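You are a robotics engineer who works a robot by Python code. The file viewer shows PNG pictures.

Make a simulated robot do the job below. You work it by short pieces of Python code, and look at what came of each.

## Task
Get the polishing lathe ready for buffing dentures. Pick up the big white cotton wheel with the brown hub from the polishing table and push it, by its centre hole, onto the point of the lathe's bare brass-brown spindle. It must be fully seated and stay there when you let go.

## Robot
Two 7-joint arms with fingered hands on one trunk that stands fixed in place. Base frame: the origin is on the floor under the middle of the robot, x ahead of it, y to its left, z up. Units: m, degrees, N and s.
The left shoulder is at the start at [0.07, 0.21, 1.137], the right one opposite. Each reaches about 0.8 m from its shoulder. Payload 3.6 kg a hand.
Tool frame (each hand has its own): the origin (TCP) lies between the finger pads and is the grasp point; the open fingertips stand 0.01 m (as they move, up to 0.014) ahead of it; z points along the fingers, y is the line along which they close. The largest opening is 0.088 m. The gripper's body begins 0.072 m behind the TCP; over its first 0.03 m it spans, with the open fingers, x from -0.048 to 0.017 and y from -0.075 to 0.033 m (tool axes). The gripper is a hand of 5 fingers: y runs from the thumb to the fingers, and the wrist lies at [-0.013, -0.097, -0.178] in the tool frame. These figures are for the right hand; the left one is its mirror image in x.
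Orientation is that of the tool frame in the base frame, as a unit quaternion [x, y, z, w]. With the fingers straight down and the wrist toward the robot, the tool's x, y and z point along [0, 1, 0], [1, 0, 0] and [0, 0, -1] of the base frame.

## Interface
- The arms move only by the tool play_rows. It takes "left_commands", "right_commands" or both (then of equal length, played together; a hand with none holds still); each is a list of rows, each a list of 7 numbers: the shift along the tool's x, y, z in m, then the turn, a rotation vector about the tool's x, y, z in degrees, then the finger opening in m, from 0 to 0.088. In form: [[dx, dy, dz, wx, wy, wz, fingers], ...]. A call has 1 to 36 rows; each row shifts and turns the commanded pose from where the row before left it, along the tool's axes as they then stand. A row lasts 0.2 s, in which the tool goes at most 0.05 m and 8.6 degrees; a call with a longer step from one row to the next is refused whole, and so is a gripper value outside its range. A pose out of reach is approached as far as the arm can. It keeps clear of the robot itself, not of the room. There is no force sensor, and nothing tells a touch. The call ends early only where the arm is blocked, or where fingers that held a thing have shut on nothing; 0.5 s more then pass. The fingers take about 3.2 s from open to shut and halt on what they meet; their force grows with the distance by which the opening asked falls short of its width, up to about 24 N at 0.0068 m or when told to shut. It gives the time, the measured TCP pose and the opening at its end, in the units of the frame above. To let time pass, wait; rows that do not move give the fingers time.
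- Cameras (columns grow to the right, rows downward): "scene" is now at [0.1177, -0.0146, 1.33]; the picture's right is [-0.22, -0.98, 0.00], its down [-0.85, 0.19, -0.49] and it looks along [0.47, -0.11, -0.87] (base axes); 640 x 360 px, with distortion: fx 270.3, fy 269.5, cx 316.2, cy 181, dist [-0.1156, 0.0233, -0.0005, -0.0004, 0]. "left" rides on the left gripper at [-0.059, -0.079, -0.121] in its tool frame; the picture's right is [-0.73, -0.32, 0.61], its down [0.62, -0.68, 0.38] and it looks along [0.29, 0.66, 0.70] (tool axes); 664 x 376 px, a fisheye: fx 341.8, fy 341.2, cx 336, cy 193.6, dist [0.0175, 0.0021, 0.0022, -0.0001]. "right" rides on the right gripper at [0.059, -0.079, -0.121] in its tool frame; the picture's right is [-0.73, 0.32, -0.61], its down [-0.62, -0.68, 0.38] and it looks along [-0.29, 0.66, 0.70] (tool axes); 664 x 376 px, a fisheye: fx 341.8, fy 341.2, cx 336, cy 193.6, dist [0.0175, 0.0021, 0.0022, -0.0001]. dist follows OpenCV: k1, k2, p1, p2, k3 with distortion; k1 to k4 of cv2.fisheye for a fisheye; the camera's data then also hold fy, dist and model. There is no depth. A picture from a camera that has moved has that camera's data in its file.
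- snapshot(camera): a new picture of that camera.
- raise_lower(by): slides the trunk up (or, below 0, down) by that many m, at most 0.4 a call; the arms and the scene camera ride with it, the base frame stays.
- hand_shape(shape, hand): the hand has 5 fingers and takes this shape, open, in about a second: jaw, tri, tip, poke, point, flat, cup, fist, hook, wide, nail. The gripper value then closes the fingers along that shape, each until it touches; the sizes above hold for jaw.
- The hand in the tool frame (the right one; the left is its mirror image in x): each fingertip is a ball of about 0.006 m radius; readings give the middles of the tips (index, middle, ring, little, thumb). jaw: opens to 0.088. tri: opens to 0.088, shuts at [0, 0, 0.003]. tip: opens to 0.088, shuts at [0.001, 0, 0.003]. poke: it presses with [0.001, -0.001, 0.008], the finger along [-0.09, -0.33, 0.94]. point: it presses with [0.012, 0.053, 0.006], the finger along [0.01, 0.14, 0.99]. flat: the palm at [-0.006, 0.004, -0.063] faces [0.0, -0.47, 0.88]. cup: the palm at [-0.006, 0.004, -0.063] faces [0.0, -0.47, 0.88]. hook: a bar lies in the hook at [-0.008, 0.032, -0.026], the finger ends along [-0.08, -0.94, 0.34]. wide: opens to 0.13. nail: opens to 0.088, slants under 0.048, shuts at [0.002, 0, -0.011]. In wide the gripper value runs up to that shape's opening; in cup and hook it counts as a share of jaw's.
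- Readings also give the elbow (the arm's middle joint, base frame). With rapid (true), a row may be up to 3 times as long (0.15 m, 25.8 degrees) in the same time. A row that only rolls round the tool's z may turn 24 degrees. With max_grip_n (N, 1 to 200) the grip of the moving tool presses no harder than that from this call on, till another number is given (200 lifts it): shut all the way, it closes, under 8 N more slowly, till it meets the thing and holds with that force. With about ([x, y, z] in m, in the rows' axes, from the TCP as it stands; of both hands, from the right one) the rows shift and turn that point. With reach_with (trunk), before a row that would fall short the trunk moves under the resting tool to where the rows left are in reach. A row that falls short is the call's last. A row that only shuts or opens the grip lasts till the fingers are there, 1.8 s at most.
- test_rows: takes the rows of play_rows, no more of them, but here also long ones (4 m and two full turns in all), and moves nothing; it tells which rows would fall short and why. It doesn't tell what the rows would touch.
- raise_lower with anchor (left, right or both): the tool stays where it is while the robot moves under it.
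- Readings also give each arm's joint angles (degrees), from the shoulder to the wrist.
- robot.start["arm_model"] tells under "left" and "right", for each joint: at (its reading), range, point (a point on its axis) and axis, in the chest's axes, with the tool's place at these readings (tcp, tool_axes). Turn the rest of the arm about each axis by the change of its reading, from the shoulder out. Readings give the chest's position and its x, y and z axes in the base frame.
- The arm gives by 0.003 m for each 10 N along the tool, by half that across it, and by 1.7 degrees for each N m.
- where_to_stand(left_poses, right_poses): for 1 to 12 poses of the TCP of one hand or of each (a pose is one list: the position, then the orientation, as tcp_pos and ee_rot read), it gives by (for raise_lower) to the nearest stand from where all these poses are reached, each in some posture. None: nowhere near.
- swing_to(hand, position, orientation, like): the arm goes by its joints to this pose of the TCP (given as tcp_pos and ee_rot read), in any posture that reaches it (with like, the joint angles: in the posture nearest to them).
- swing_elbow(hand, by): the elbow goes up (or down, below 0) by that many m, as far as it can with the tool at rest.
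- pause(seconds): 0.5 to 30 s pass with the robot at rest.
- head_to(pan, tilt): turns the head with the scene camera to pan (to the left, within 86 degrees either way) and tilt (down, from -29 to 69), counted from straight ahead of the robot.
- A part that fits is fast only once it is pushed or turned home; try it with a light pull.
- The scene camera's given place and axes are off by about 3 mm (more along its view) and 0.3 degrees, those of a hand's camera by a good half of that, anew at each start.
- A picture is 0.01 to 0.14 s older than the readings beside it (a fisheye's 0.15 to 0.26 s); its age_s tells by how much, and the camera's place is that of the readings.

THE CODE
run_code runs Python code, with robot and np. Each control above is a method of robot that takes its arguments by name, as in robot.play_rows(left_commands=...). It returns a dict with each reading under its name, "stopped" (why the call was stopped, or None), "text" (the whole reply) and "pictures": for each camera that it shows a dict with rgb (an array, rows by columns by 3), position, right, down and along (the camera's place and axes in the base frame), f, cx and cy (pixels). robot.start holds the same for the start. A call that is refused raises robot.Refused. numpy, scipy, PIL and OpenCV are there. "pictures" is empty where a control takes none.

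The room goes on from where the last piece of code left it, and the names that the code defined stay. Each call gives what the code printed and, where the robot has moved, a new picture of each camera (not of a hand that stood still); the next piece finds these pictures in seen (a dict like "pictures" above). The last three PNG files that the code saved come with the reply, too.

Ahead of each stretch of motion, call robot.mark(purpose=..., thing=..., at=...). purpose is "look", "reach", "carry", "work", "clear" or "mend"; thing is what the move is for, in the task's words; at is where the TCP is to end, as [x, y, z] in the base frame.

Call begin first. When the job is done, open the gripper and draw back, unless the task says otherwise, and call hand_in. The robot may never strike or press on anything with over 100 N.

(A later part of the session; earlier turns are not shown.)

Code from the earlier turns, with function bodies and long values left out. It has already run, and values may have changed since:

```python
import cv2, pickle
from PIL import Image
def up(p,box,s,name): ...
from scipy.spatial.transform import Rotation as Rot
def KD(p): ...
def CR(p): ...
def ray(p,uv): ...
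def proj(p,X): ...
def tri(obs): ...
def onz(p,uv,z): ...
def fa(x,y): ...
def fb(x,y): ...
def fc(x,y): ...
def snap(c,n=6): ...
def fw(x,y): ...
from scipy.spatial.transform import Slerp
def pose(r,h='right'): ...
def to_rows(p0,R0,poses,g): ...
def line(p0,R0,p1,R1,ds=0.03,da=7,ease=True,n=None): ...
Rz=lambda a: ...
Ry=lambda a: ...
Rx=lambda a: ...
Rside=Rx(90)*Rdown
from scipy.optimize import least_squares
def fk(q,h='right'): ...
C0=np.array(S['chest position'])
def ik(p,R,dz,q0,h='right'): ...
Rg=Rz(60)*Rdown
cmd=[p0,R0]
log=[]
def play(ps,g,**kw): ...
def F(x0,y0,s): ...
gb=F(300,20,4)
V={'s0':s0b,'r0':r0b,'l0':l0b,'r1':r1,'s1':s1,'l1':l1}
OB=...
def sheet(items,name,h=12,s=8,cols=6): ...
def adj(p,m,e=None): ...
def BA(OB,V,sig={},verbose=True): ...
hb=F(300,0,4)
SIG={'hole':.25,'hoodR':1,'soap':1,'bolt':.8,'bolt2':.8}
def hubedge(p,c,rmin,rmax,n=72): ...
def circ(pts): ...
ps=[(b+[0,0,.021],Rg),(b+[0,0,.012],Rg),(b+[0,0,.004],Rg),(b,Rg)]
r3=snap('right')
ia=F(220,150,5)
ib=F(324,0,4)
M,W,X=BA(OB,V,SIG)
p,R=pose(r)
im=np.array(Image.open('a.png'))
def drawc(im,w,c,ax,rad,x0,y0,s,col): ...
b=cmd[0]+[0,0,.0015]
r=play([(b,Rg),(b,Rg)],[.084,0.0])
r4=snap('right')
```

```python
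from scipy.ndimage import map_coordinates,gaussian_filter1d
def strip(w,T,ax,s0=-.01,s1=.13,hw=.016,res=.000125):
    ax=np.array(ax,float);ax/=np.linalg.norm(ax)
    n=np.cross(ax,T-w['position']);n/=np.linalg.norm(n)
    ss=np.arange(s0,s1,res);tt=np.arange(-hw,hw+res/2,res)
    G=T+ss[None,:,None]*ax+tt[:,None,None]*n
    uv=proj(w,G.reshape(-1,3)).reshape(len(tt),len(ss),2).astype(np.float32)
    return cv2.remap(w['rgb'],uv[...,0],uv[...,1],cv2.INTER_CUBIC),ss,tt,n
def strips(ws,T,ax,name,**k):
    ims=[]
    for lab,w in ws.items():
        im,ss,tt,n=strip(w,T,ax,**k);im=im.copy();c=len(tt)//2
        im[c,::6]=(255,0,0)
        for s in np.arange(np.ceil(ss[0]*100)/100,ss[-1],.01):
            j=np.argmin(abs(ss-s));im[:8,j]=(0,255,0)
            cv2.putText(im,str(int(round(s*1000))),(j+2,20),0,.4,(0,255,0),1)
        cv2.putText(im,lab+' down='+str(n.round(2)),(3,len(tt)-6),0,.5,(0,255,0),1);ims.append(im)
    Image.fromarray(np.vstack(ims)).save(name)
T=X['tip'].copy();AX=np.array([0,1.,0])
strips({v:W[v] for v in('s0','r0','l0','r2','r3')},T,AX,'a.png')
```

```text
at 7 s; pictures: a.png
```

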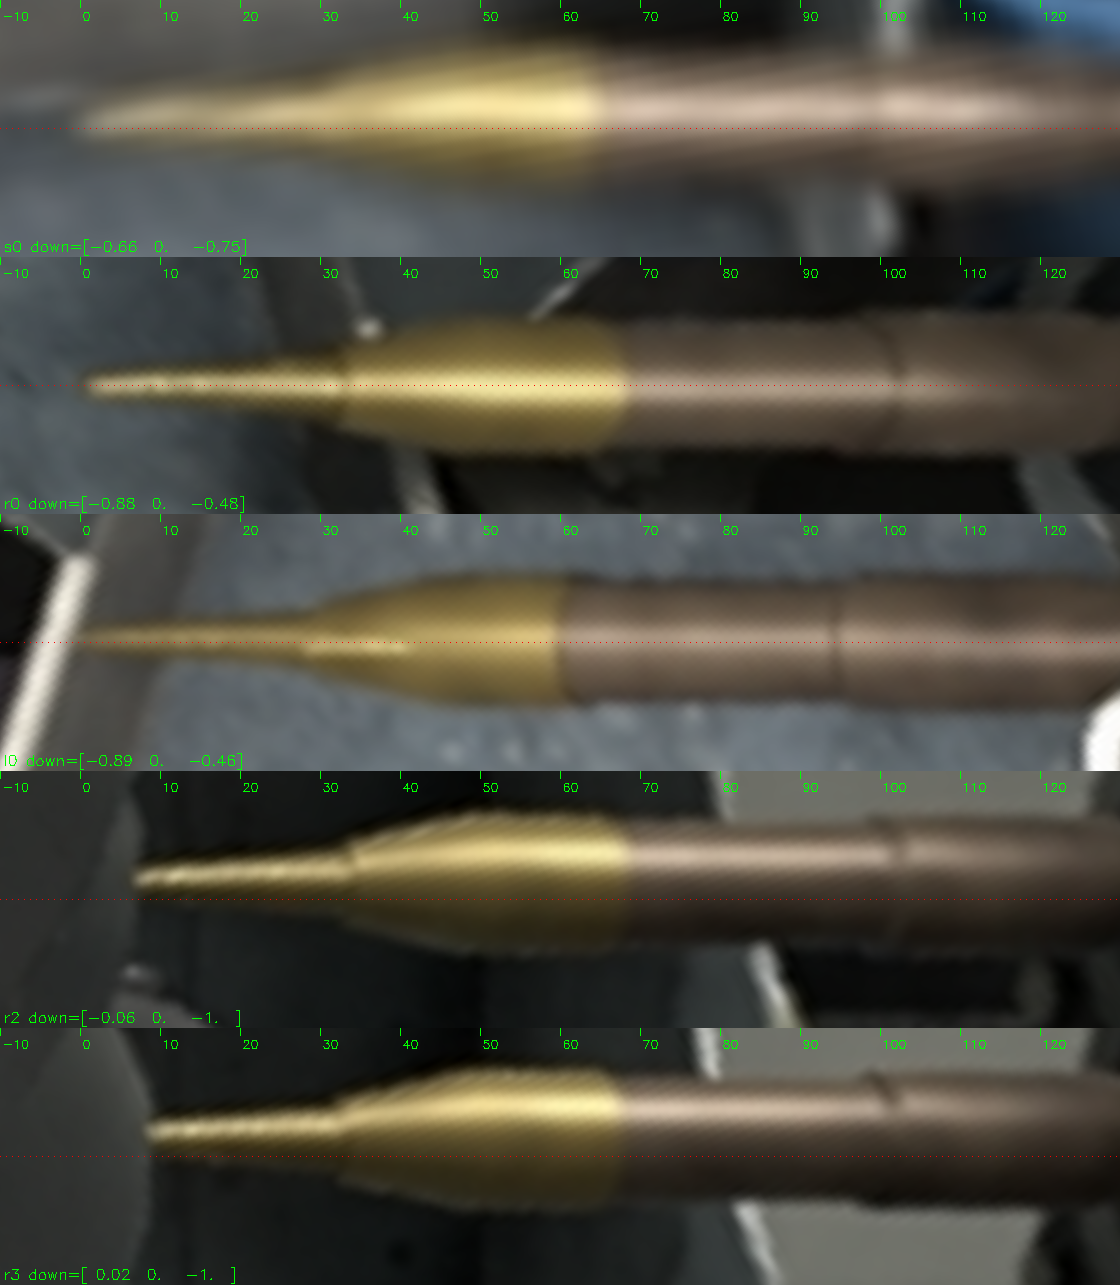

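```python
def ony(p,uv,y):
    o,d=ray(p,uv);return o+d*(y-o[1])/d[1]
print([ony(W['r0'],fb(*u),-.1325) for u in[(520,480),(575,365),(630,252),(597,155),(632,85)]])
T=np.array([.5965,-.0475,.9183])
def bez(P,t):
    P=[np.array(x,float) for x in P]
    while len(P)>1: P=[a+(b-a)*t for a,b in zip(P,P[1:])]
    return P[0]
def carry(Rs,c,n=22):
    b=cmd[0];ps=[];sl=Slerp([0,1],Rot.concatenate([Rg,Rs]))
    for i in range(1,n+1):
        t=i/n;s=.35*t+.65*(3*t*t-2*t**3)
        u=np.clip((t-.12)/.83,0,1);u=.6*u+.4*(3*u*u-2*u**3)
        ps.append((bez([b,b+[0,0,.10],[.45,-.14,.925],c],s),sl(u)))
    return ps
for roll in(0,10,20,30):
    Rs=Ry(roll)*Rside;c=T+[0,-.075,0]-Rs.apply([-.004,.001,0])
    ps=carry(Rs,c);rows=np.array(to_rows(*cmd,ps,0))
    t=robot.test_rows(right_commands=to_rows(*cmd,ps+line(c,Rs,c+[0,.105,0],Rs,n=6),0.))
    print(roll,t['text'].split('\n')[0],np.linalg.norm(rows[:,:3],axis=1).max(),np.linalg.norm(rows[:,3:6],axis=1).max())
    q=np.array(r['right_joint angles'])
    for p,R in ps: q,e=ik(p,R,0,q)
    print(q.round(),fk(q)[2][3:]+C0)
print(np.array([p for p,R in ps]))
```

```text
[array([ 0.6698, -0.1325,  0.8134]), array([ 0.6635, -0.1325,  0.9121]), array([ 0.6549, -0.1325,  0.9847]), array([ 0.5927, -0.1325,  1.0657]), array([ 0.5918, -0.1325,  1.0868])]
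0 every row is in reach 0.020713220491043023 6.85955767720627
[  22.   15.   -2.   81.  -84.   55. -164.] [[ 0.2084 -0.2894  0.8735]
 [ 0.3054 -0.2981  0.8664]
 [ 0.4987 -0.3004  0.9097]
 [ 0.5317 -0.2564  0.9097]]
10 every row is in reach 0.02077251377134441 7.170107617275526
[  25.   28.  -18.   83.  -77.   44. -151.] [[ 0.2111 -0.3477  0.9   ]
 [ 0.3083 -0.3425  0.8922]
 [ 0.4987 -0.3004  0.9268]
 [ 0.5312 -0.2564  0.9211]]
20 every row is in reach 0.020830727680023715 7.511322117092891
[  34.   41.  -38.   85.  -66.   34. -140.] [[ 0.2255 -0.3974  0.9474]
 [ 0.3206 -0.3801  0.9336]
 [ 0.5016 -0.3004  0.9437]
 [ 0.5327 -0.2564  0.9324]]
30 every row is in reach 0.02088610967093599 7.878699483194688
[  50.   49.  -62.   85.  -50.   27. -135.] [[ 0.2473 -0.4262  1.0058]
 [ 0.339  -0.4019  0.9828]
 [ 0.5075 -0.3004  0.9598]
 [ 0.5361 -0.2564  0.9433]]
[[ 0.3329 -0.0817  0.7969]
 [ 0.3336 -0.082   0.8047]
 [ 0.3351 -0.0827  0.8139]
 [ 0.3377 -0.0839  0.8243]
 [ 0.342  -0.0858  0.8352]
 [ 0.3481 -0.0883  0.8464]
 [ 0.3562 -0.0915  0.8575]
 [ 0.3665 -0.0953  0.8682]
 [ 0.3789 -0.0996  0.8781]
 [ 0.3935 -0.1041  0.8871]
 [ 0.4099 -0.1086  0.8952]
 [ 0.4279 -0.113   0.9021]
 [ 0.4471 -0.1169  0.9078]
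 [ 0.4672 -0.1203  0.9125]
 [ 0.4876 -0.1228  0.916 ]
 [ 0.5078 -0.1246  0.9187]
 [ 0.5274 -0.1256  0.9205]
 [ 0.5458 -0.1258  0.9216]
 [ 0.5625 -0.1253  0.9222]
 [ 0.577  -0.1245  0.9224]
 [ 0.5889 -0.1235  0.9224]
 [ 0.5976 -0.1225  0.9223]]
at 7 s; pictures: scene
```

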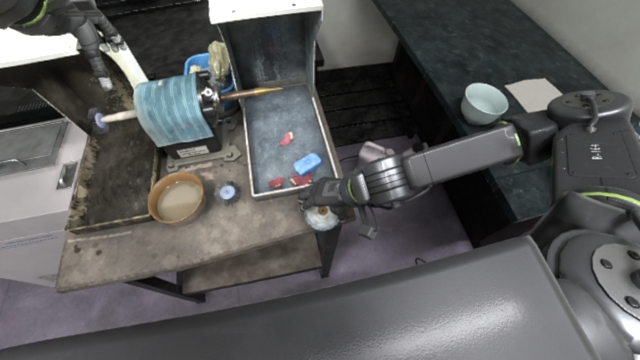

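```python
Rs=Ry(20)*Rside
p,R=pose(r)
camR=R.as_matrix().T@CR(r4);camp=R.inv().apply(r4['position']-p)
def handcam(p,R):
    q=dict(r4);q['position']=p+R.apply(camp);q['right'],q['down'],q['along']=(R.as_matrix()@camR).T;return adj(q,M['r'])
for c in([.53,-.10,.92],[.55,-.09,.92],[.54,-.085,.92],[.53,-.08,.92],[.55,-.08,.90],[.597,-.07,.922]):
    c=np.array(c);print(c,proj(handcam(c,Rs),[T,T+[0,.03,0]]).round().tolist(),proj(W['l0'],c+Rs.apply([-.004,.001,.01])).round())
print([onz(W['s0'],(520,221),z) for z in(.75,.85,.9)])
```

```text
[ 0.53 -0.1   0.92] [[287.0, 183.0], [266.0, 200.0]] [[702.  83.]]
[ 0.55 -0.09  0.92] [[291.0, 204.0], [268.0, 220.0]] [[681.  76.]]
[ 0.54  -0.085  0.92 ] [[297.0, 186.0], [273.0, 204.0]] [[687.  85.]]
[ 0.53 -0.08  0.92] [[303.0, 169.0], [279.0, 189.0]] [[692.  95.]]
[ 0.55 -0.08  0.9 ] [[269.0, 185.0], [247.0, 204.0]] [[673.  95.]]
[ 0.597 -0.07   0.922] [[304.0, 272.0], [276.0, 283.0]] [[633.  61.]]
[array([ 0.2192, -0.5569,  0.75  ]), array([ 0.2015, -0.4643,  0.85  ]), array([ 0.1926, -0.418 ,  0.9   ])]
at 7 s; pictures: none, as the robot has not moved
```

```python
for z in(.7,.75,.8,.85,.9):
    print(z,onz(W['r0'],(430,91),z),onz(W['r0'],(418,130),z),onz(W['s0'],(374,2),z),onz(W['s0'],(519,221),z))
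print(onz(W['s0'],(474,249),0))
c=np.array([.535,-.08,.907])
def carry(Rs,c,n=21):
    b=cmd[0];ps=[];sl=Slerp([0,1],Rot.concatenate([Rg,Rs]))
    for i in range(1,n+1):
        t=i/n;s=.5*t+.5*(3*t*t-2*t**3)
        u=np.clip((t-.12)/.88,0,1);u=.6*u+.4*(3*u*u-2*u**3)
        ps.append((bez([b,b+[0,0,.10],[.44,-.11,.895],c],s),sl(u)))
    return ps
ps=carry(Rs,c);rows=np.array(to_rows(*cmd,ps,0));d=T+[0,-.022,0]-Rs.apply([-.004,.001,0])
t=robot.test_rows(right_commands=to_rows(*cmd,ps+line(c,Rs,d,Rs,n=4)+line(d,Rs,d+[0,.05,0],Rs,n=4),0.))
print(t['text'],np.linalg.norm(rows[:,3:6],axis=1).max())
q=np.array(r['right_joint angles'])
for p,R in ps:
    q,e=ik(p,R,0,q)
    cor=p+R.apply([[x,y,z] for x in(-.048,.036) for y in(-.057,.062) for z in(-.07,.012)])
    print(p,q.round(),fk(q)[2][3]+C0,cor[:,2].min().round(3))
```

```text
0.7 [ 1.6938 -0.5929  0.7   ] [ 1.3856 -0.5811  0.7   ] [ 1.3638 -0.58    0.7   ] [ 0.2288 -0.6003  0.7   ]
0.75 [ 1.5717 -0.5542  0.75  ] [ 1.2934 -0.5436  0.75  ] [ 1.2655 -0.5355  0.75  ] [ 0.2199 -0.5542  0.75  ]
0.8 [ 1.4496 -0.5156  0.8   ] [ 1.2012 -0.506   0.8   ] [ 1.1672 -0.491   0.8   ] [ 0.211  -0.5081  0.8   ]
0.85 [ 1.3275 -0.4769  0.85  ] [ 1.109  -0.4685  0.85  ] [ 1.0689 -0.4466  0.85  ] [ 0.2021 -0.4621  0.85  ]
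0.9 [ 1.2054 -0.4382  0.9   ] [ 1.0168 -0.431   0.9   ] [ 0.9706 -0.4021  0.9   ] [ 0.1931 -0.416   0.9   ]
[ 0.2768 -0.9019  0.    ]
every row is in reach
right fingertips at the last pose, as now bent (base frame): [[0.644, -0.017, 0.912], [0.636, -0.016, 0.898], [0.629, -0.02, 0.886], [0.625, -0.033, 0.874], [0.556, -0.017, 0.937]] 7.422296968742687
[ 0.333  -0.0817  0.7989] [  73.   55. -111.  136. -146.   43. -139.] [ 0.2583 -0.4462  1.0715] 0.787
[ 0.334  -0.0819  0.8081] [  75.   55. -110.  137. -144.   44. -140.] [ 0.258  -0.4478  1.0764] 0.796
[ 0.3359 -0.0824  0.818 ] [  75.   57. -109.  137. -141.   43. -141.] [ 0.2544 -0.4516  1.0807] 0.804
[ 0.339  -0.0831  0.8283] [  76.   58. -108.  137. -137.   40. -141.] [ 0.2475 -0.4578  1.0855] 0.81
[ 0.3437 -0.0841  0.8384] [  77.   60. -107.  136. -132.   37. -141.] [ 0.2401 -0.4638  1.0899] 0.816
[ 0.3499 -0.0854  0.8482] [  77.   62. -106.  135. -126.   34. -142.] [ 0.2328 -0.4692  1.0937] 0.821
[ 0.3579 -0.0868  0.8573] [  78.   64. -105.  133. -119.   31. -143.] [ 0.2261 -0.4738  1.0966] 0.826
[ 0.3676 -0.0884  0.8656] [  78.   65. -104.  131. -111.   27. -145.] [ 0.2206 -0.4772  1.0982] 0.83
[ 0.3789 -0.09    0.8729] [  78.   66. -104.  128. -102.   23. -148.] [ 0.2175 -0.4792  1.1003] 0.833
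[ 0.3915 -0.0914  0.8792] [  77.   66. -102.  125.  -92.   21. -153.] [ 0.2146 -0.4804  1.0977] 0.837
[ 0.4053 -0.0926  0.8846] [  72.   67.  -97.  122.  -82.   20. -158.] [ 0.2107 -0.4808  1.0879] 0.84
[ 0.42   -0.0934  0.889 ] [  64.   66.  -88.  119.  -75.   21. -161.] [ 0.2062 -0.4798  1.0722] 0.843
[ 0.4351 -0.0938  0.8927] [  55.   65.  -78.  116.  -70.   22. -161.] [ 0.2018 -0.4767  1.0534] 0.846
[ 0.4505 -0.0935  0.8957] [  47.   63.  -69.  113.  -67.   23. -159.] [ 0.1981 -0.4715  1.0338] 0.846
[ 0.4656 -0.0928  0.8982] [  41.   60.  -62.  110.  -67.   24. -156.] [ 0.1954 -0.4645  1.015 ] 0.845
[ 0.4802 -0.0914  0.9003] [  36.   57.  -56.  108.  -67.   24. -153.] [ 0.194  -0.4565  0.9983] 0.844
[ 0.4939 -0.0895  0.902 ] [  34.   55.  -53.  106.  -66.   23. -149.] [ 0.1944 -0.4488  0.986 ] 0.843
[ 0.5065 -0.0873  0.9036] [  32.   53.  -51.  104.  -66.   22. -145.] [ 0.1957 -0.4416  0.9762] 0.842
[ 0.5177 -0.0848  0.9049] [  32.   51.  -51.  102.  -67.   21. -141.] [ 0.1977 -0.4353  0.9691] 0.841
[ 0.5273 -0.0823  0.906 ] [  32.   50.  -50.  101.  -67.   19. -137.] [ 0.2    -0.43    0.9639] 0.841
[ 0.535 -0.08   0.907] [  32.   49.  -51.  101.  -68.   17. -133.] [ 0.2021 -0.4258  0.9602] 0.841
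at 7 s; pictures: scene
```

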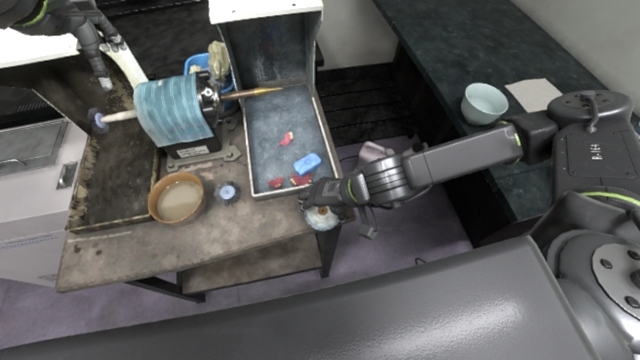

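```python
robot.mark(purpose='carry',thing='big white cotton wheel',at=c.tolist())
r=play(ps,0.)
r5=snap('right');s5=snap('scene');l5=snap('left');V.update(r5=r5,s5=s5,l5=l5);rd5=r
up(r5,(180,120,430,376),4,'a.png')
up(s5,(220,50,360,160),8,'b.png')
up(l5,(540,20,664,170),6,'c.png')
```

```text
stopped None t 11.8 pos [ 0.5348 -0.0806  0.908 ] err [-0.0002 -0.0006  0.001 ] rot err [-0.1991 -0.2561 -0.1394] gap 0.0794
[[0.0049, 0.0461, 0.0033], [-0.0095, 0.0436, 0.0045], [-0.0233, 0.0407, 0.0004], [-0.0363, 0.0413, -0.0121], [0.0002, -0.0429, 0.0026]] [41.2, 53.0, -64.1, 101.4, -46.3, 10.5, -149.8] [0.2173, -0.4418, 0.9905] [0.003, -0.0005, 1.1366]
at 12 s; pictures: scene, right, a.png, b.png, c.png
```

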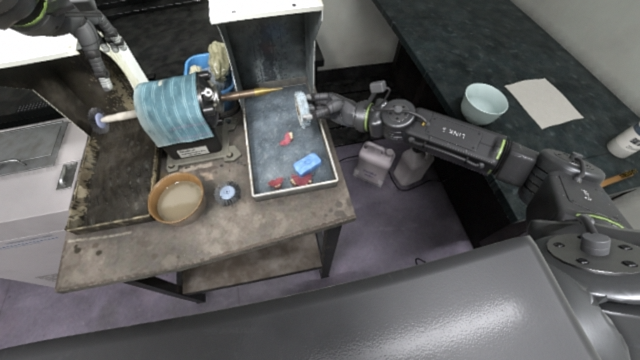

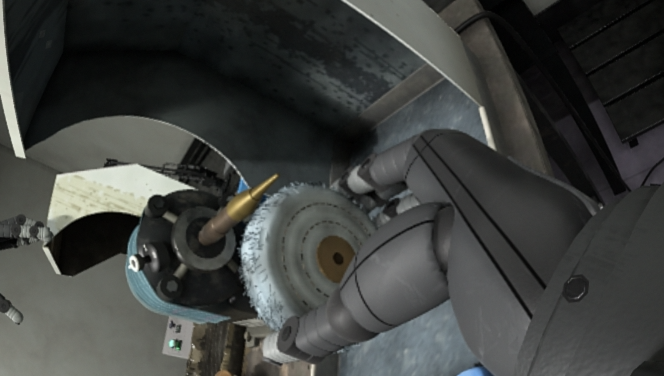

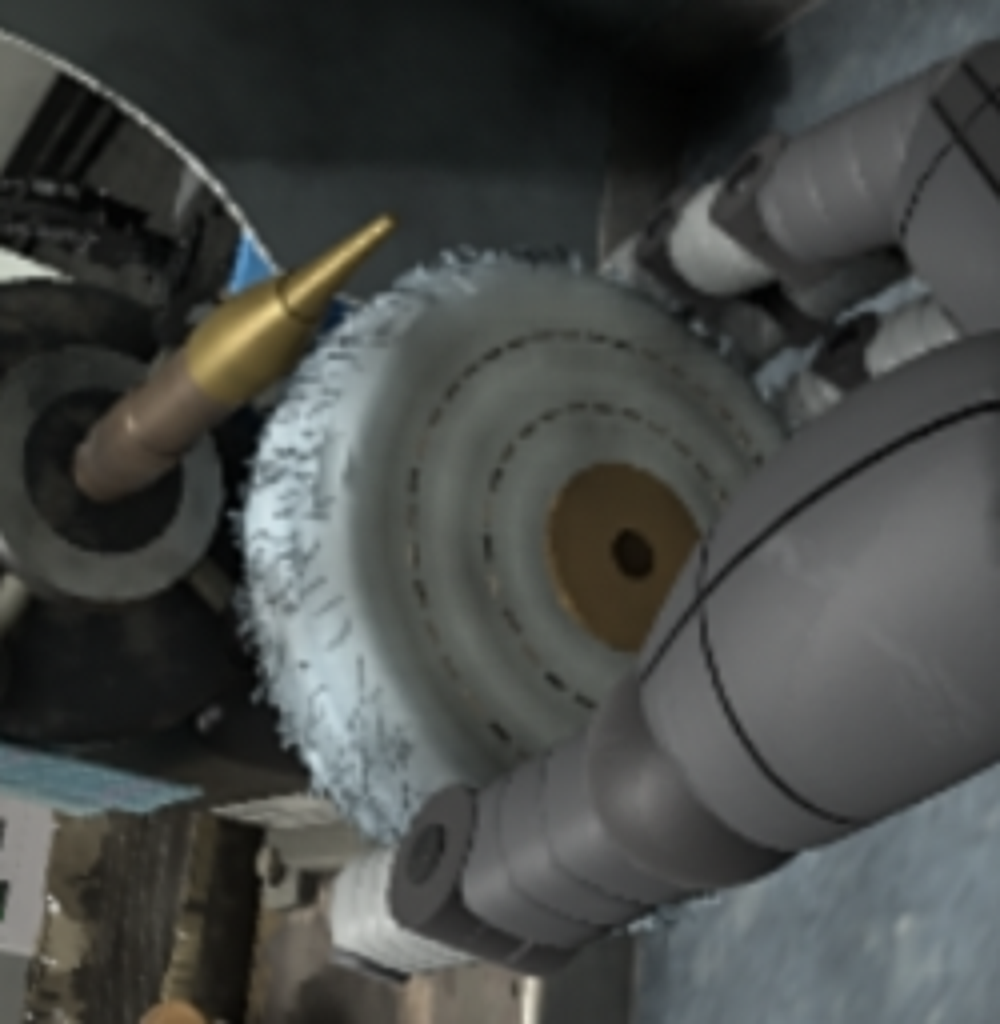

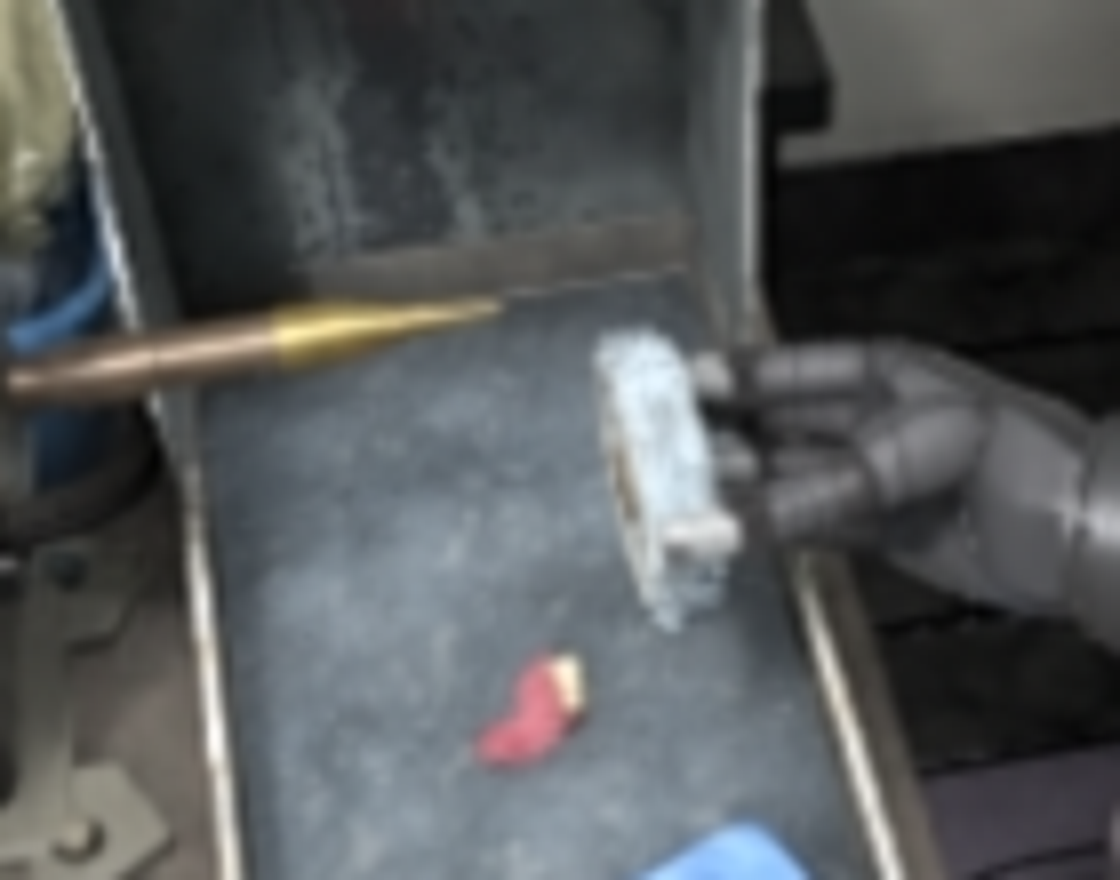

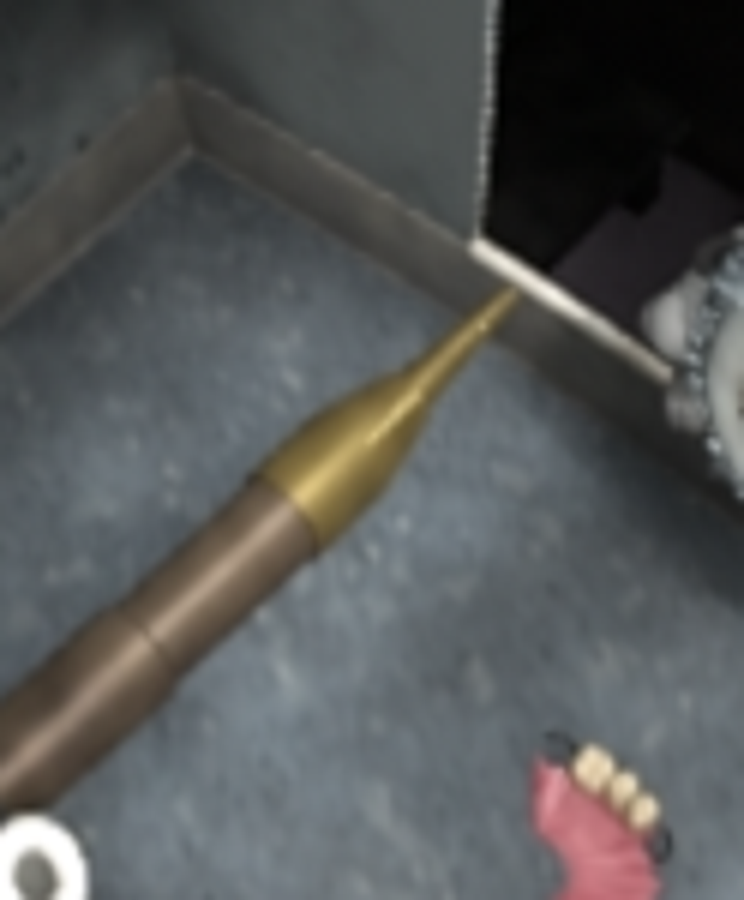

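```python
ja=F(180,120,4)
OB['tip']['r5']=ja(390,219);OB['ring']['r5']=(133.5,263);OB['hoodR']['r5']=(481.5,107.5)
# junction brass/taper and brass/brown on the axis, from the strips
def sp(v,s,row):
    T0=X['tip'];n=np.cross(AX,T0-W[v]['position']);n/=np.linalg.norm(n)
    return tuple(proj(W[v],T0+AX*s+n*row*.000125)[0])
OB['j64']={'s0':sp('s0',.064,121-128),'r0':sp('r0',.064,387-385),'l0':sp('l0',.064,640-642),'r2':sp('r2',.064,884-899),'r3':sp('r3',.064,1141-1156)}
SIG.update(j64=.6,tip=.35)
M,W,X=BA(OB,V,SIG)
sheet([(k+' '+v,V[v],uv) for k in('tip','ring','hoodR','j64') for v,uv in OB[k].items()],'b.png')
strips({v:W[v] for v in('r0','l0','r2','r5')},X['tip'],AX,'a.png')
def rect(w,c,R,hw=.045,res=.00015):
    t=np.arange(-hw,hw+res/2,res);G=c+t[None,:,None]*R[:,0]+t[:,None,None]*R[:,1]
    uv=proj(w,G.reshape(-1,3)).reshape(len(t),len(t),2).astype(np.float32)
    return cv2.remap(w['rgb'],uv[...,0],uv[...,1],cv2.INTER_CUBIC)
Image.fromarray(np.hstack([rect(W[v],X['hole'],Rg.as_matrix()) for v in('r1','r2','r3')])).save('c.png')
```

```text
{'s': array([ 1.5883, -1.316 , -6.8183,  0.3304,  0.2625, -0.4836]), 'r': array([ 2.9949, -1.2141, -0.1522,  0.0735,  0.0317, -0.2614]), 'l': array([-0.6655,  0.3377,  2.1999, -0.0162, -0.036 ,  0.0279])}
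tip [ 0.5939 -0.0469  0.9203] {'s0': [-0.6, 0.2], 'r0': [-0.3, 0.1], 'l0': [0.2, -0.0], 'r5': [0.1, -0.3]}
trayR [ 0.3987 -0.1305  0.8128] {'s0': [0.5, -0.1], 'r0': [0.4, 0.3], 'r1': [0.0, -0.5]}
trayL [0.399 0.059 0.811] {'s0': [-0.2, 0.2], 'r1': [-0.2, 0.2], 'r2': [0.1, -0.1], 'r3': [0.1, 0.1]}
brush [0.4295 0.1194 0.7945] {'s0': [0.1, 0.1], 'l0': [-0.1, -0.7], 'r1': [-0.3, -0.1], 'r2': [-0.7, 0.0], 'r3': [0.6, -0.3]}
bolt [0.533  0.1085 0.7942] {'s0': [-0.6, -0.1], 'l0': [0.2, 0.5], 'r1': [1.7, 0.5], 'r2': [-0.8, 0.0]}
bolt2 [0.5325 0.2555 0.7927] {'s0': [-0.6, -0.1], 'l0': [0.2, 0.7], 'r1': [0.5, 0.9]}
ring [0.5523 0.1021 0.9764] {'s0': [0.1, -0.2], 'l0': [-0.6, 0.1], 'r1': [-0.0, 0.8], 'r2': [0.5, 0.3], 'r3': [0.2, -0.4], 'r5': [0.1, 1.2]}
hole [ 0.3333 -0.0854  0.8028] {'s0': [0.1, -0.1], 'r1': [-0.2, -0.1], 'r2': [0.2, -0.2], 'r3': [-0.1, 0.2]}
hoodR [ 0.6655 -0.1318  0.8094] {'s0': [0.2, -0.0], 'r0': [-0.5, 1.1], 'l0': [-0.4, 0.4], 'r5': [-0.3, -0.6]}
tooth [ 0.5607 -0.0519  0.7925] {'s0': [0.5, -0.2], 'r0': [0.0, -0.2], 'l0': [-0.0, 0.2]}
soap [ 0.4664 -0.0763  0.8004] {'s0': [0.1, 0.0], 'r0': [-0.0, -0.0]}
j64 [0.594  0.0163 0.9208] {'s0': [0.1, 0.1], 'r0': [0.3, -0.3], 'l0': [0.5, -0.3], 'r2': [-0.3, -0.2], 'r3': [-0.2, -0.2]}
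at 12 s; pictures: b.png, a.png, c.png
```

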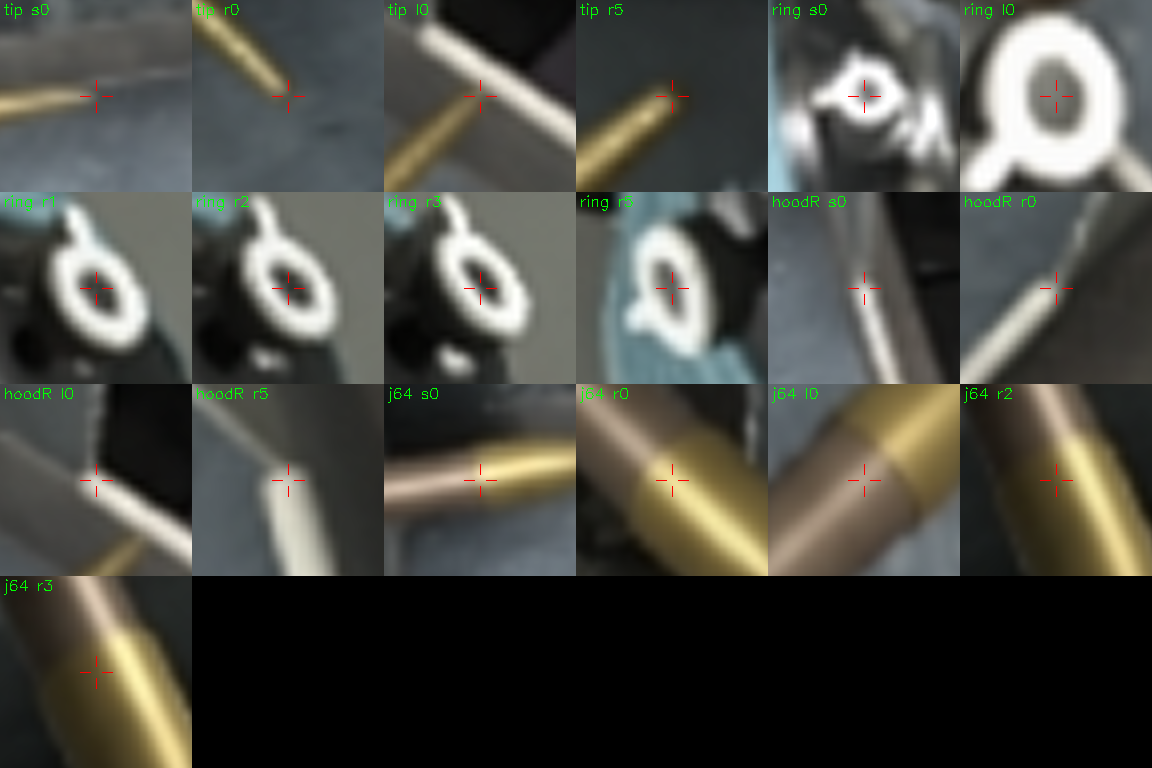

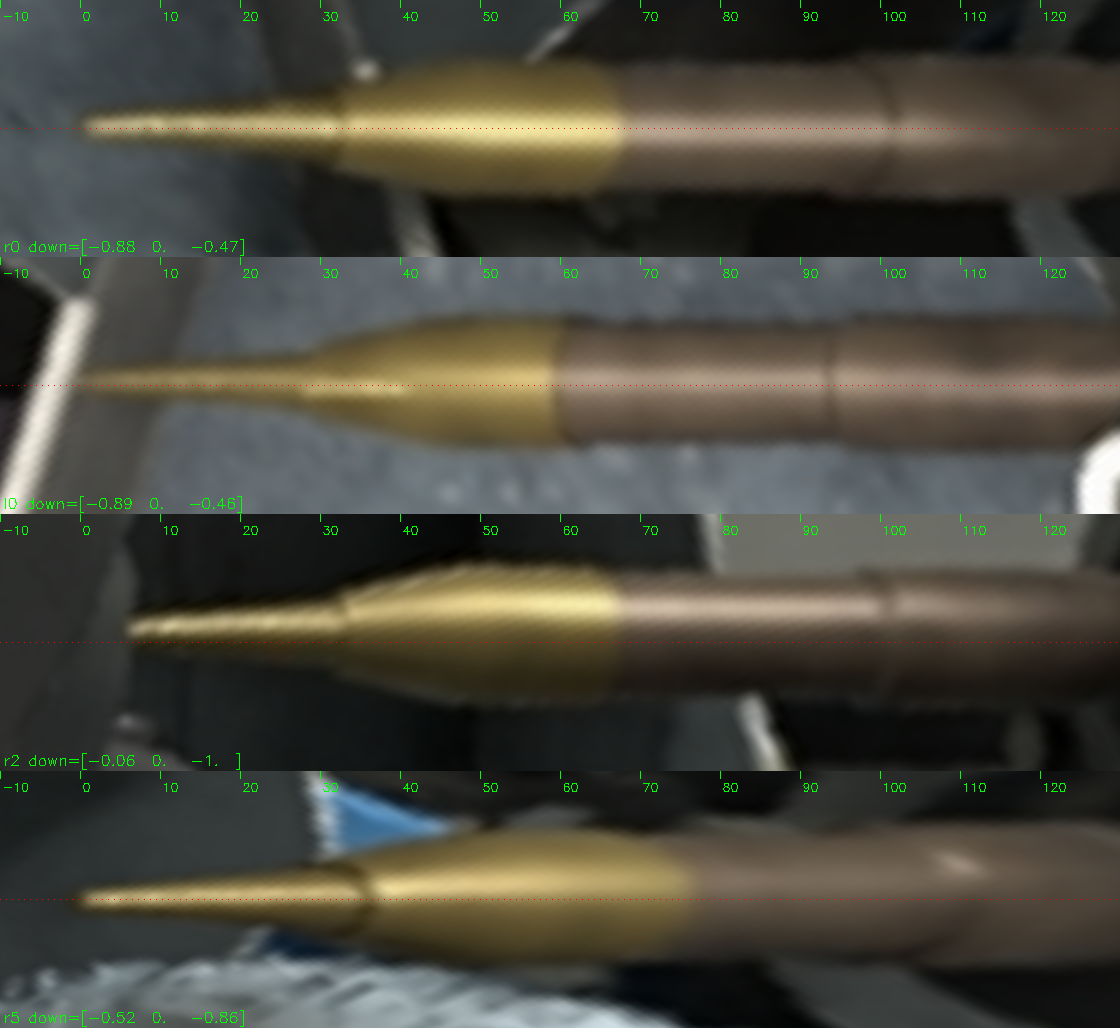

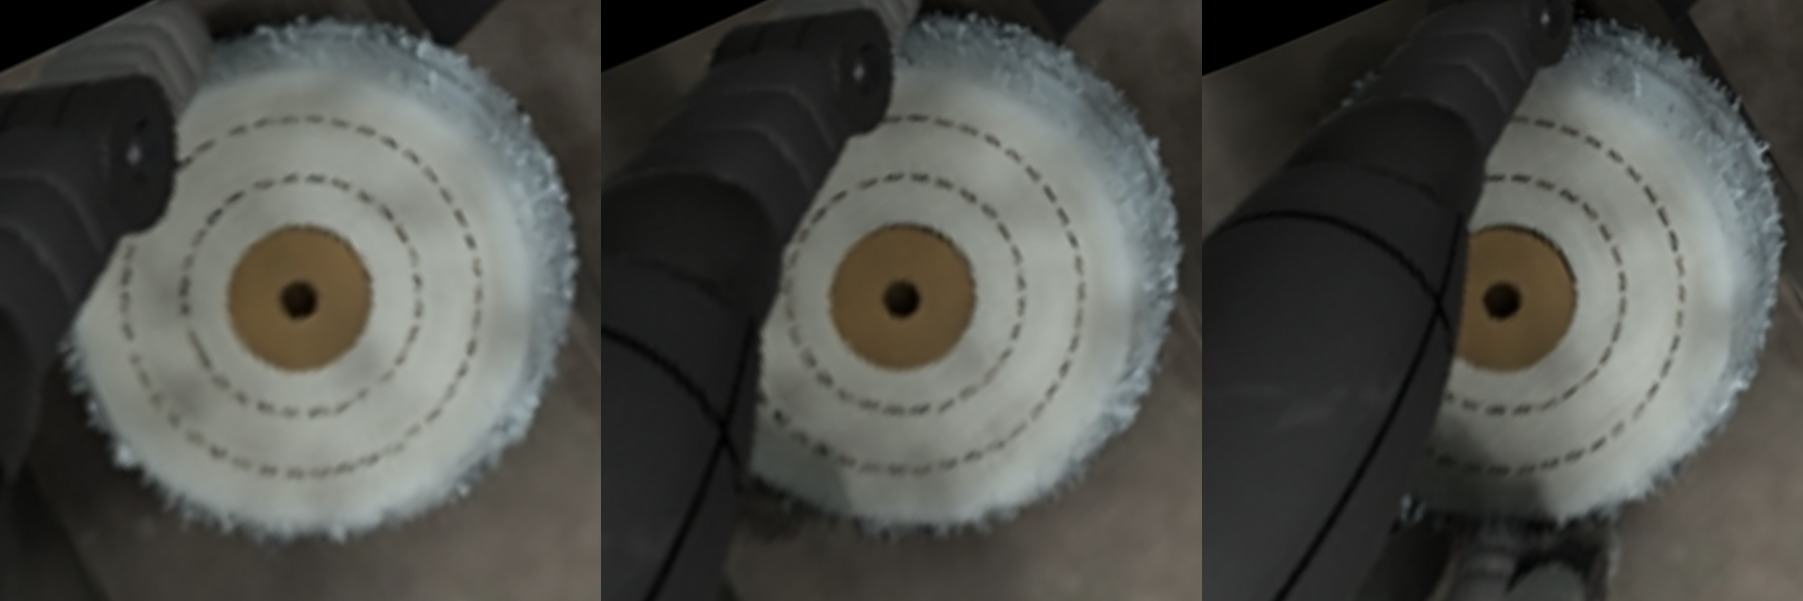

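```python
def ringpts(w,c,R,rad,mask=None,band=.002,thr=.07,angs=None):
    g=w['rgb'].astype(np.float32).mean(2);out=[]
    rr=np.arange(rad-band,rad+band,.00005)
    for a in (np.radians(np.arange(0,360,1.5)) if angs is None else angs):
        P=c+np.outer(rr,np.cos(a)*R[:,0]+np.sin(a)*R[:,1]);uv=proj(w,P)
        if mask is not None and (mask(uv[0]) or mask(uv[-1])): continue
        v=map_coordinates(g,[uv[:,1],uv[:,0]],order=1);v=gaussian_filter1d(v,4,mode='nearest')
        base=np.linspace(v[0],v[-1],len(v));d=(base-v)/base;i=np.argmax(d)
        if d[i]>thr and 10<i<len(v)-10 and abs(v[0]-v[-1])<.2*v[0]:
            ww=np.clip(d-d[i]*.5,0,None);out.append((uv*ww[:,None]).sum(0)/ww.sum())
    return np.array(out)
thumb=np.array([(262,376),(262,335),(282,315),(305,311),(326,297),(339,283),(353,254),(375,228),(400,200),(664,200),(664,376)],np.float32)
mk=lambda u:cv2.pointPolygonTest(thumb,(float(u[0]),float(u[1])),False)>=0
def rays(w,U): return np.array([ray(w,u)[1] for u in U])
def rres(o,D,c,n,rad):
    t=((c-o)@n)/(D@n);return (np.linalg.norm(o+D*t[:,None]-c,axis=1)-rad)*1000
H=X['hole'];model=[]
for rad in(.0176,.0265):
    DD={v:rays(W[v],ringpts(W[v],H,Rg.as_matrix(),rad,mk)) for v in('r1','r2','r3')}
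    n=np.array([0,0,-1.])
    s=least_squares(lambda x:np.concatenate([rres(W[v]['position'],D,H+n*x[1]/1000,n,x[0]/1000) for v,D in DD.items()]),[rad*1000,0],loss='soft_l1',f_scale=.1)
    print(s.x,s.fun.std(),[ (len(D),rres(W[v]['position'],D,H+n*s.x[1]/1000,n,s.x[0]/1000).mean()) for v,D in DD.items()]);model.append(s.x/1000)
def wheelpose(w,rd,uvh,name=None,usehole=True):
    p,R=pose(rd);Rm=R.as_matrix();o,d=ray(w,uvh)
    c=o+d*((p+Rm[:,2]*-.0125-o)@Rm[:,2])/(d@Rm[:,2]);x=np.zeros(5)
    for it in range(2):
        Rw=Rm@cv2.Rodrigues(np.radians([x[3],x[4],0.]))[0];cc=c+x[:3]/1000
        DD=[rays(w,ringpts(w,cc+Rw[:,2]*m[1],Rw,m[0],mk)) for m in model]
        def f(x):
            n=(Rm@cv2.Rodrigues(np.radians([x[3],x[4],0.]))[0])[:,2];cc=c+x[:3]/1000
            return np.concatenate([rres(o,D,cc+n*m[1],n,m[0]) for D,m in zip(DD,model)]+[(proj(w,cc)[0]-uvh)*(1 if usehole else 0)])
        s=least_squares(f,x,loss='soft_l1',f_scale=.1);x=s.x
    Rw=Rm@cv2.Rodrigues(np.radians([x[3],x[4],0.]))[0];cc=c+x[:3]/1000
    print('tool',R.inv().apply(cc-p),'tilt',x[3:],'n',[len(D) for D in DD],np.median(abs(s.fun)),s.fun[-2:],'world',cc,Rw[:,2])
    return cc,Rw
W['r4']=adj(r4,M['r'])
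wheelpose(W['r3'],log[2],OB['hole']['r3']);wheelpose(W['r4'],log[3],ia(597,535))
cc,Rw=wheelpose(W['r5'],rd5,ja(632,553))
im=np.array(Image.fromarray(s5['rgb']).crop((220,50,360,160)).resize((1120,880),Image.BICUBIC));ws=adj(s5,M['s'])
for dz,rad,col in((0,.036,(255,0,0)),(.021,.036,(0,255,0)),(.022,.011,(255,255,0))): drawc(im,ws,cc+Rw[:,2]*dz,Rw[:,2],rad,220,50,8,col)
Image.fromarray(im).save('a.png')
```

```text
[17.7068  1.3259] 0.21071230889100587 [(196, np.float64(0.0549765994919477)), (164, np.float64(0.00632871848774326)), (125, np.float64(-0.045097214679876645))]
[26.6434  1.2348] 0.1994768084270822 [(164, np.float64(0.07540076572983719)), (131, np.float64(-0.003657133046842718)), (100, np.float64(-0.06594950765864696))]
tool [-0.0033 -0.0015 -0.0132] tilt [-0.1871  0.1488] n [130, 93] 0.0742186657548341 [-0.0213  0.3111] world [ 0.3336 -0.0854  0.8025] [ 0.0008  0.0017 -1.    ]
tool [-0.0021 -0.0003 -0.0099] tilt [-0.1181 -0.1304] n [121, 106] 0.0633320040565842 [-0.2394  0.2685] world [ 0.3352 -0.0835  0.8029] [ 0.003   0.0006 -1.    ]
tool [-0.0033  0.     -0.0107] tilt [ 1.0701 -1.0676] n [115, 83] 0.0795396101495073 [-0.0245  0.2901] world [ 0.5337 -0.0913  0.9049] [-0.0214  0.9997 -0.0147]
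at 12 s; pictures: a.png
```

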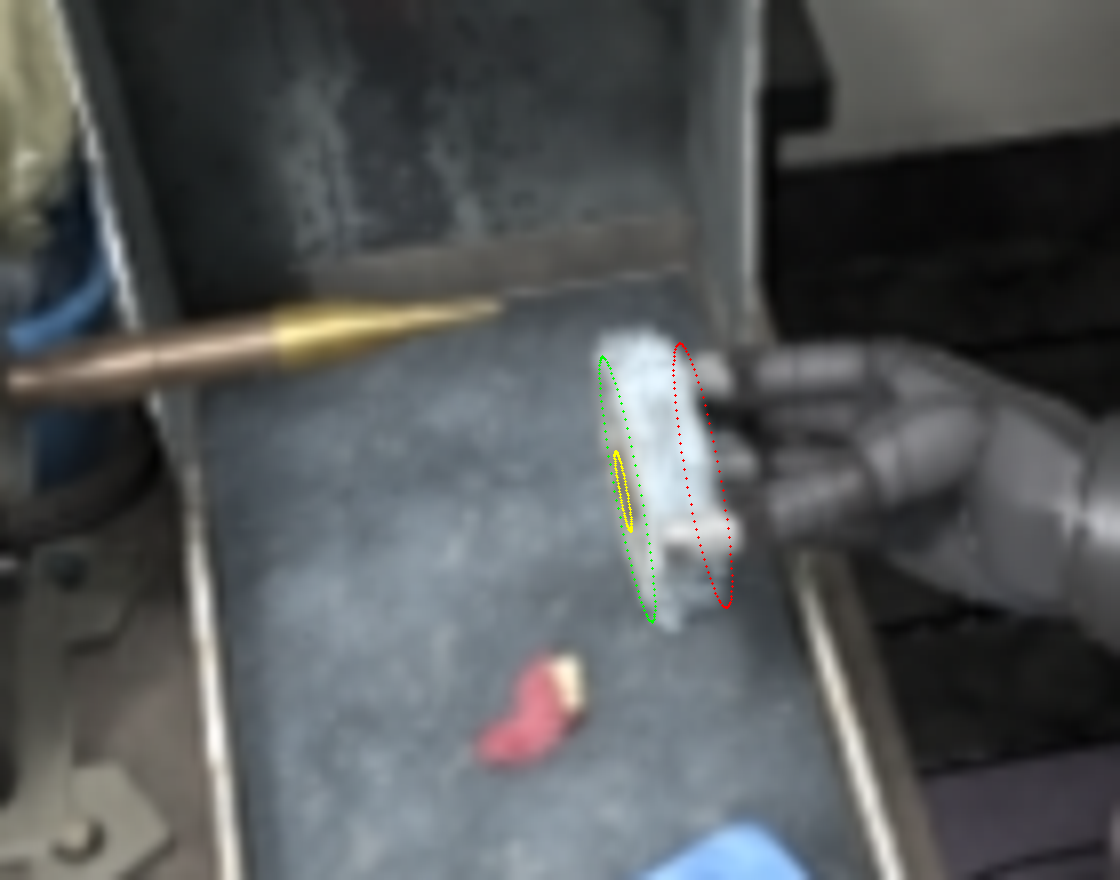

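```python
p,R=pose(rd5)
back_t=R.inv().apply(cc-p);n_t=R.inv().apply(Rw[:,2]);TH=.022
front_t=back_t+n_t*TH
T=np.array([.5940,-.0469,.9205])
rv=np.cross(Rs.apply(n_t),AX);Ri=Rot.from_rotvec(rv)*Rs
print(Ri.apply(n_t),front_t)
d=T-AX*.007-Ri.apply(front_t);print(d)
c0=cmd[0].copy();sl=Slerp([0,1],Rot.concatenate([cmd[1],Ri]))
ps=[]
for t in np.arange(1,7)/6:
    s=.3*t+.7*(3*t*t-2*t**3);ps.append((bez([c0,d+[-.012,-.008,0],d],s),sl(s)))
robot.mark(purpose='carry',thing='big white cotton wheel',at=d.tolist())
r=play(ps,0.)
r6=snap('right');s6=snap('scene');l6=snap('left');V.update(r6=r6,s6=s6,l6=l6);rd6=r
up(r6,(180,120,430,376),4,'a.png')
up(s6,(240,50,340,130),11,'b.png')
up(l6,(574,10,664,110),10,'c.png')
```

```text
[-0.  1. -0.] [-0.0038 -0.0004  0.0113]
[ 0.5954 -0.0653  0.9238]
stopped None t 13.5 pos [ 0.5967 -0.0658  0.9236] err [ 0.0013 -0.0005 -0.0002] rot err [-0.1997 -0.074  -0.1033] gap 0.0791
[[0.0056, 0.0446, 0.0046], [-0.0095, 0.0436, 0.0045], [-0.0233, 0.0396, 0.0014], [-0.0363, 0.0413, -0.0121], [-0.001, -0.043, 0.003]] [49.5, 44.9, -66.4, 89.4, -47.7, 13.6, -145.8] [0.2593, -0.4083, 0.9939] [0.0033, -0.0003, 1.1366]
at 14 s; pictures: scene, right, a.png, b.png, c.png
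```

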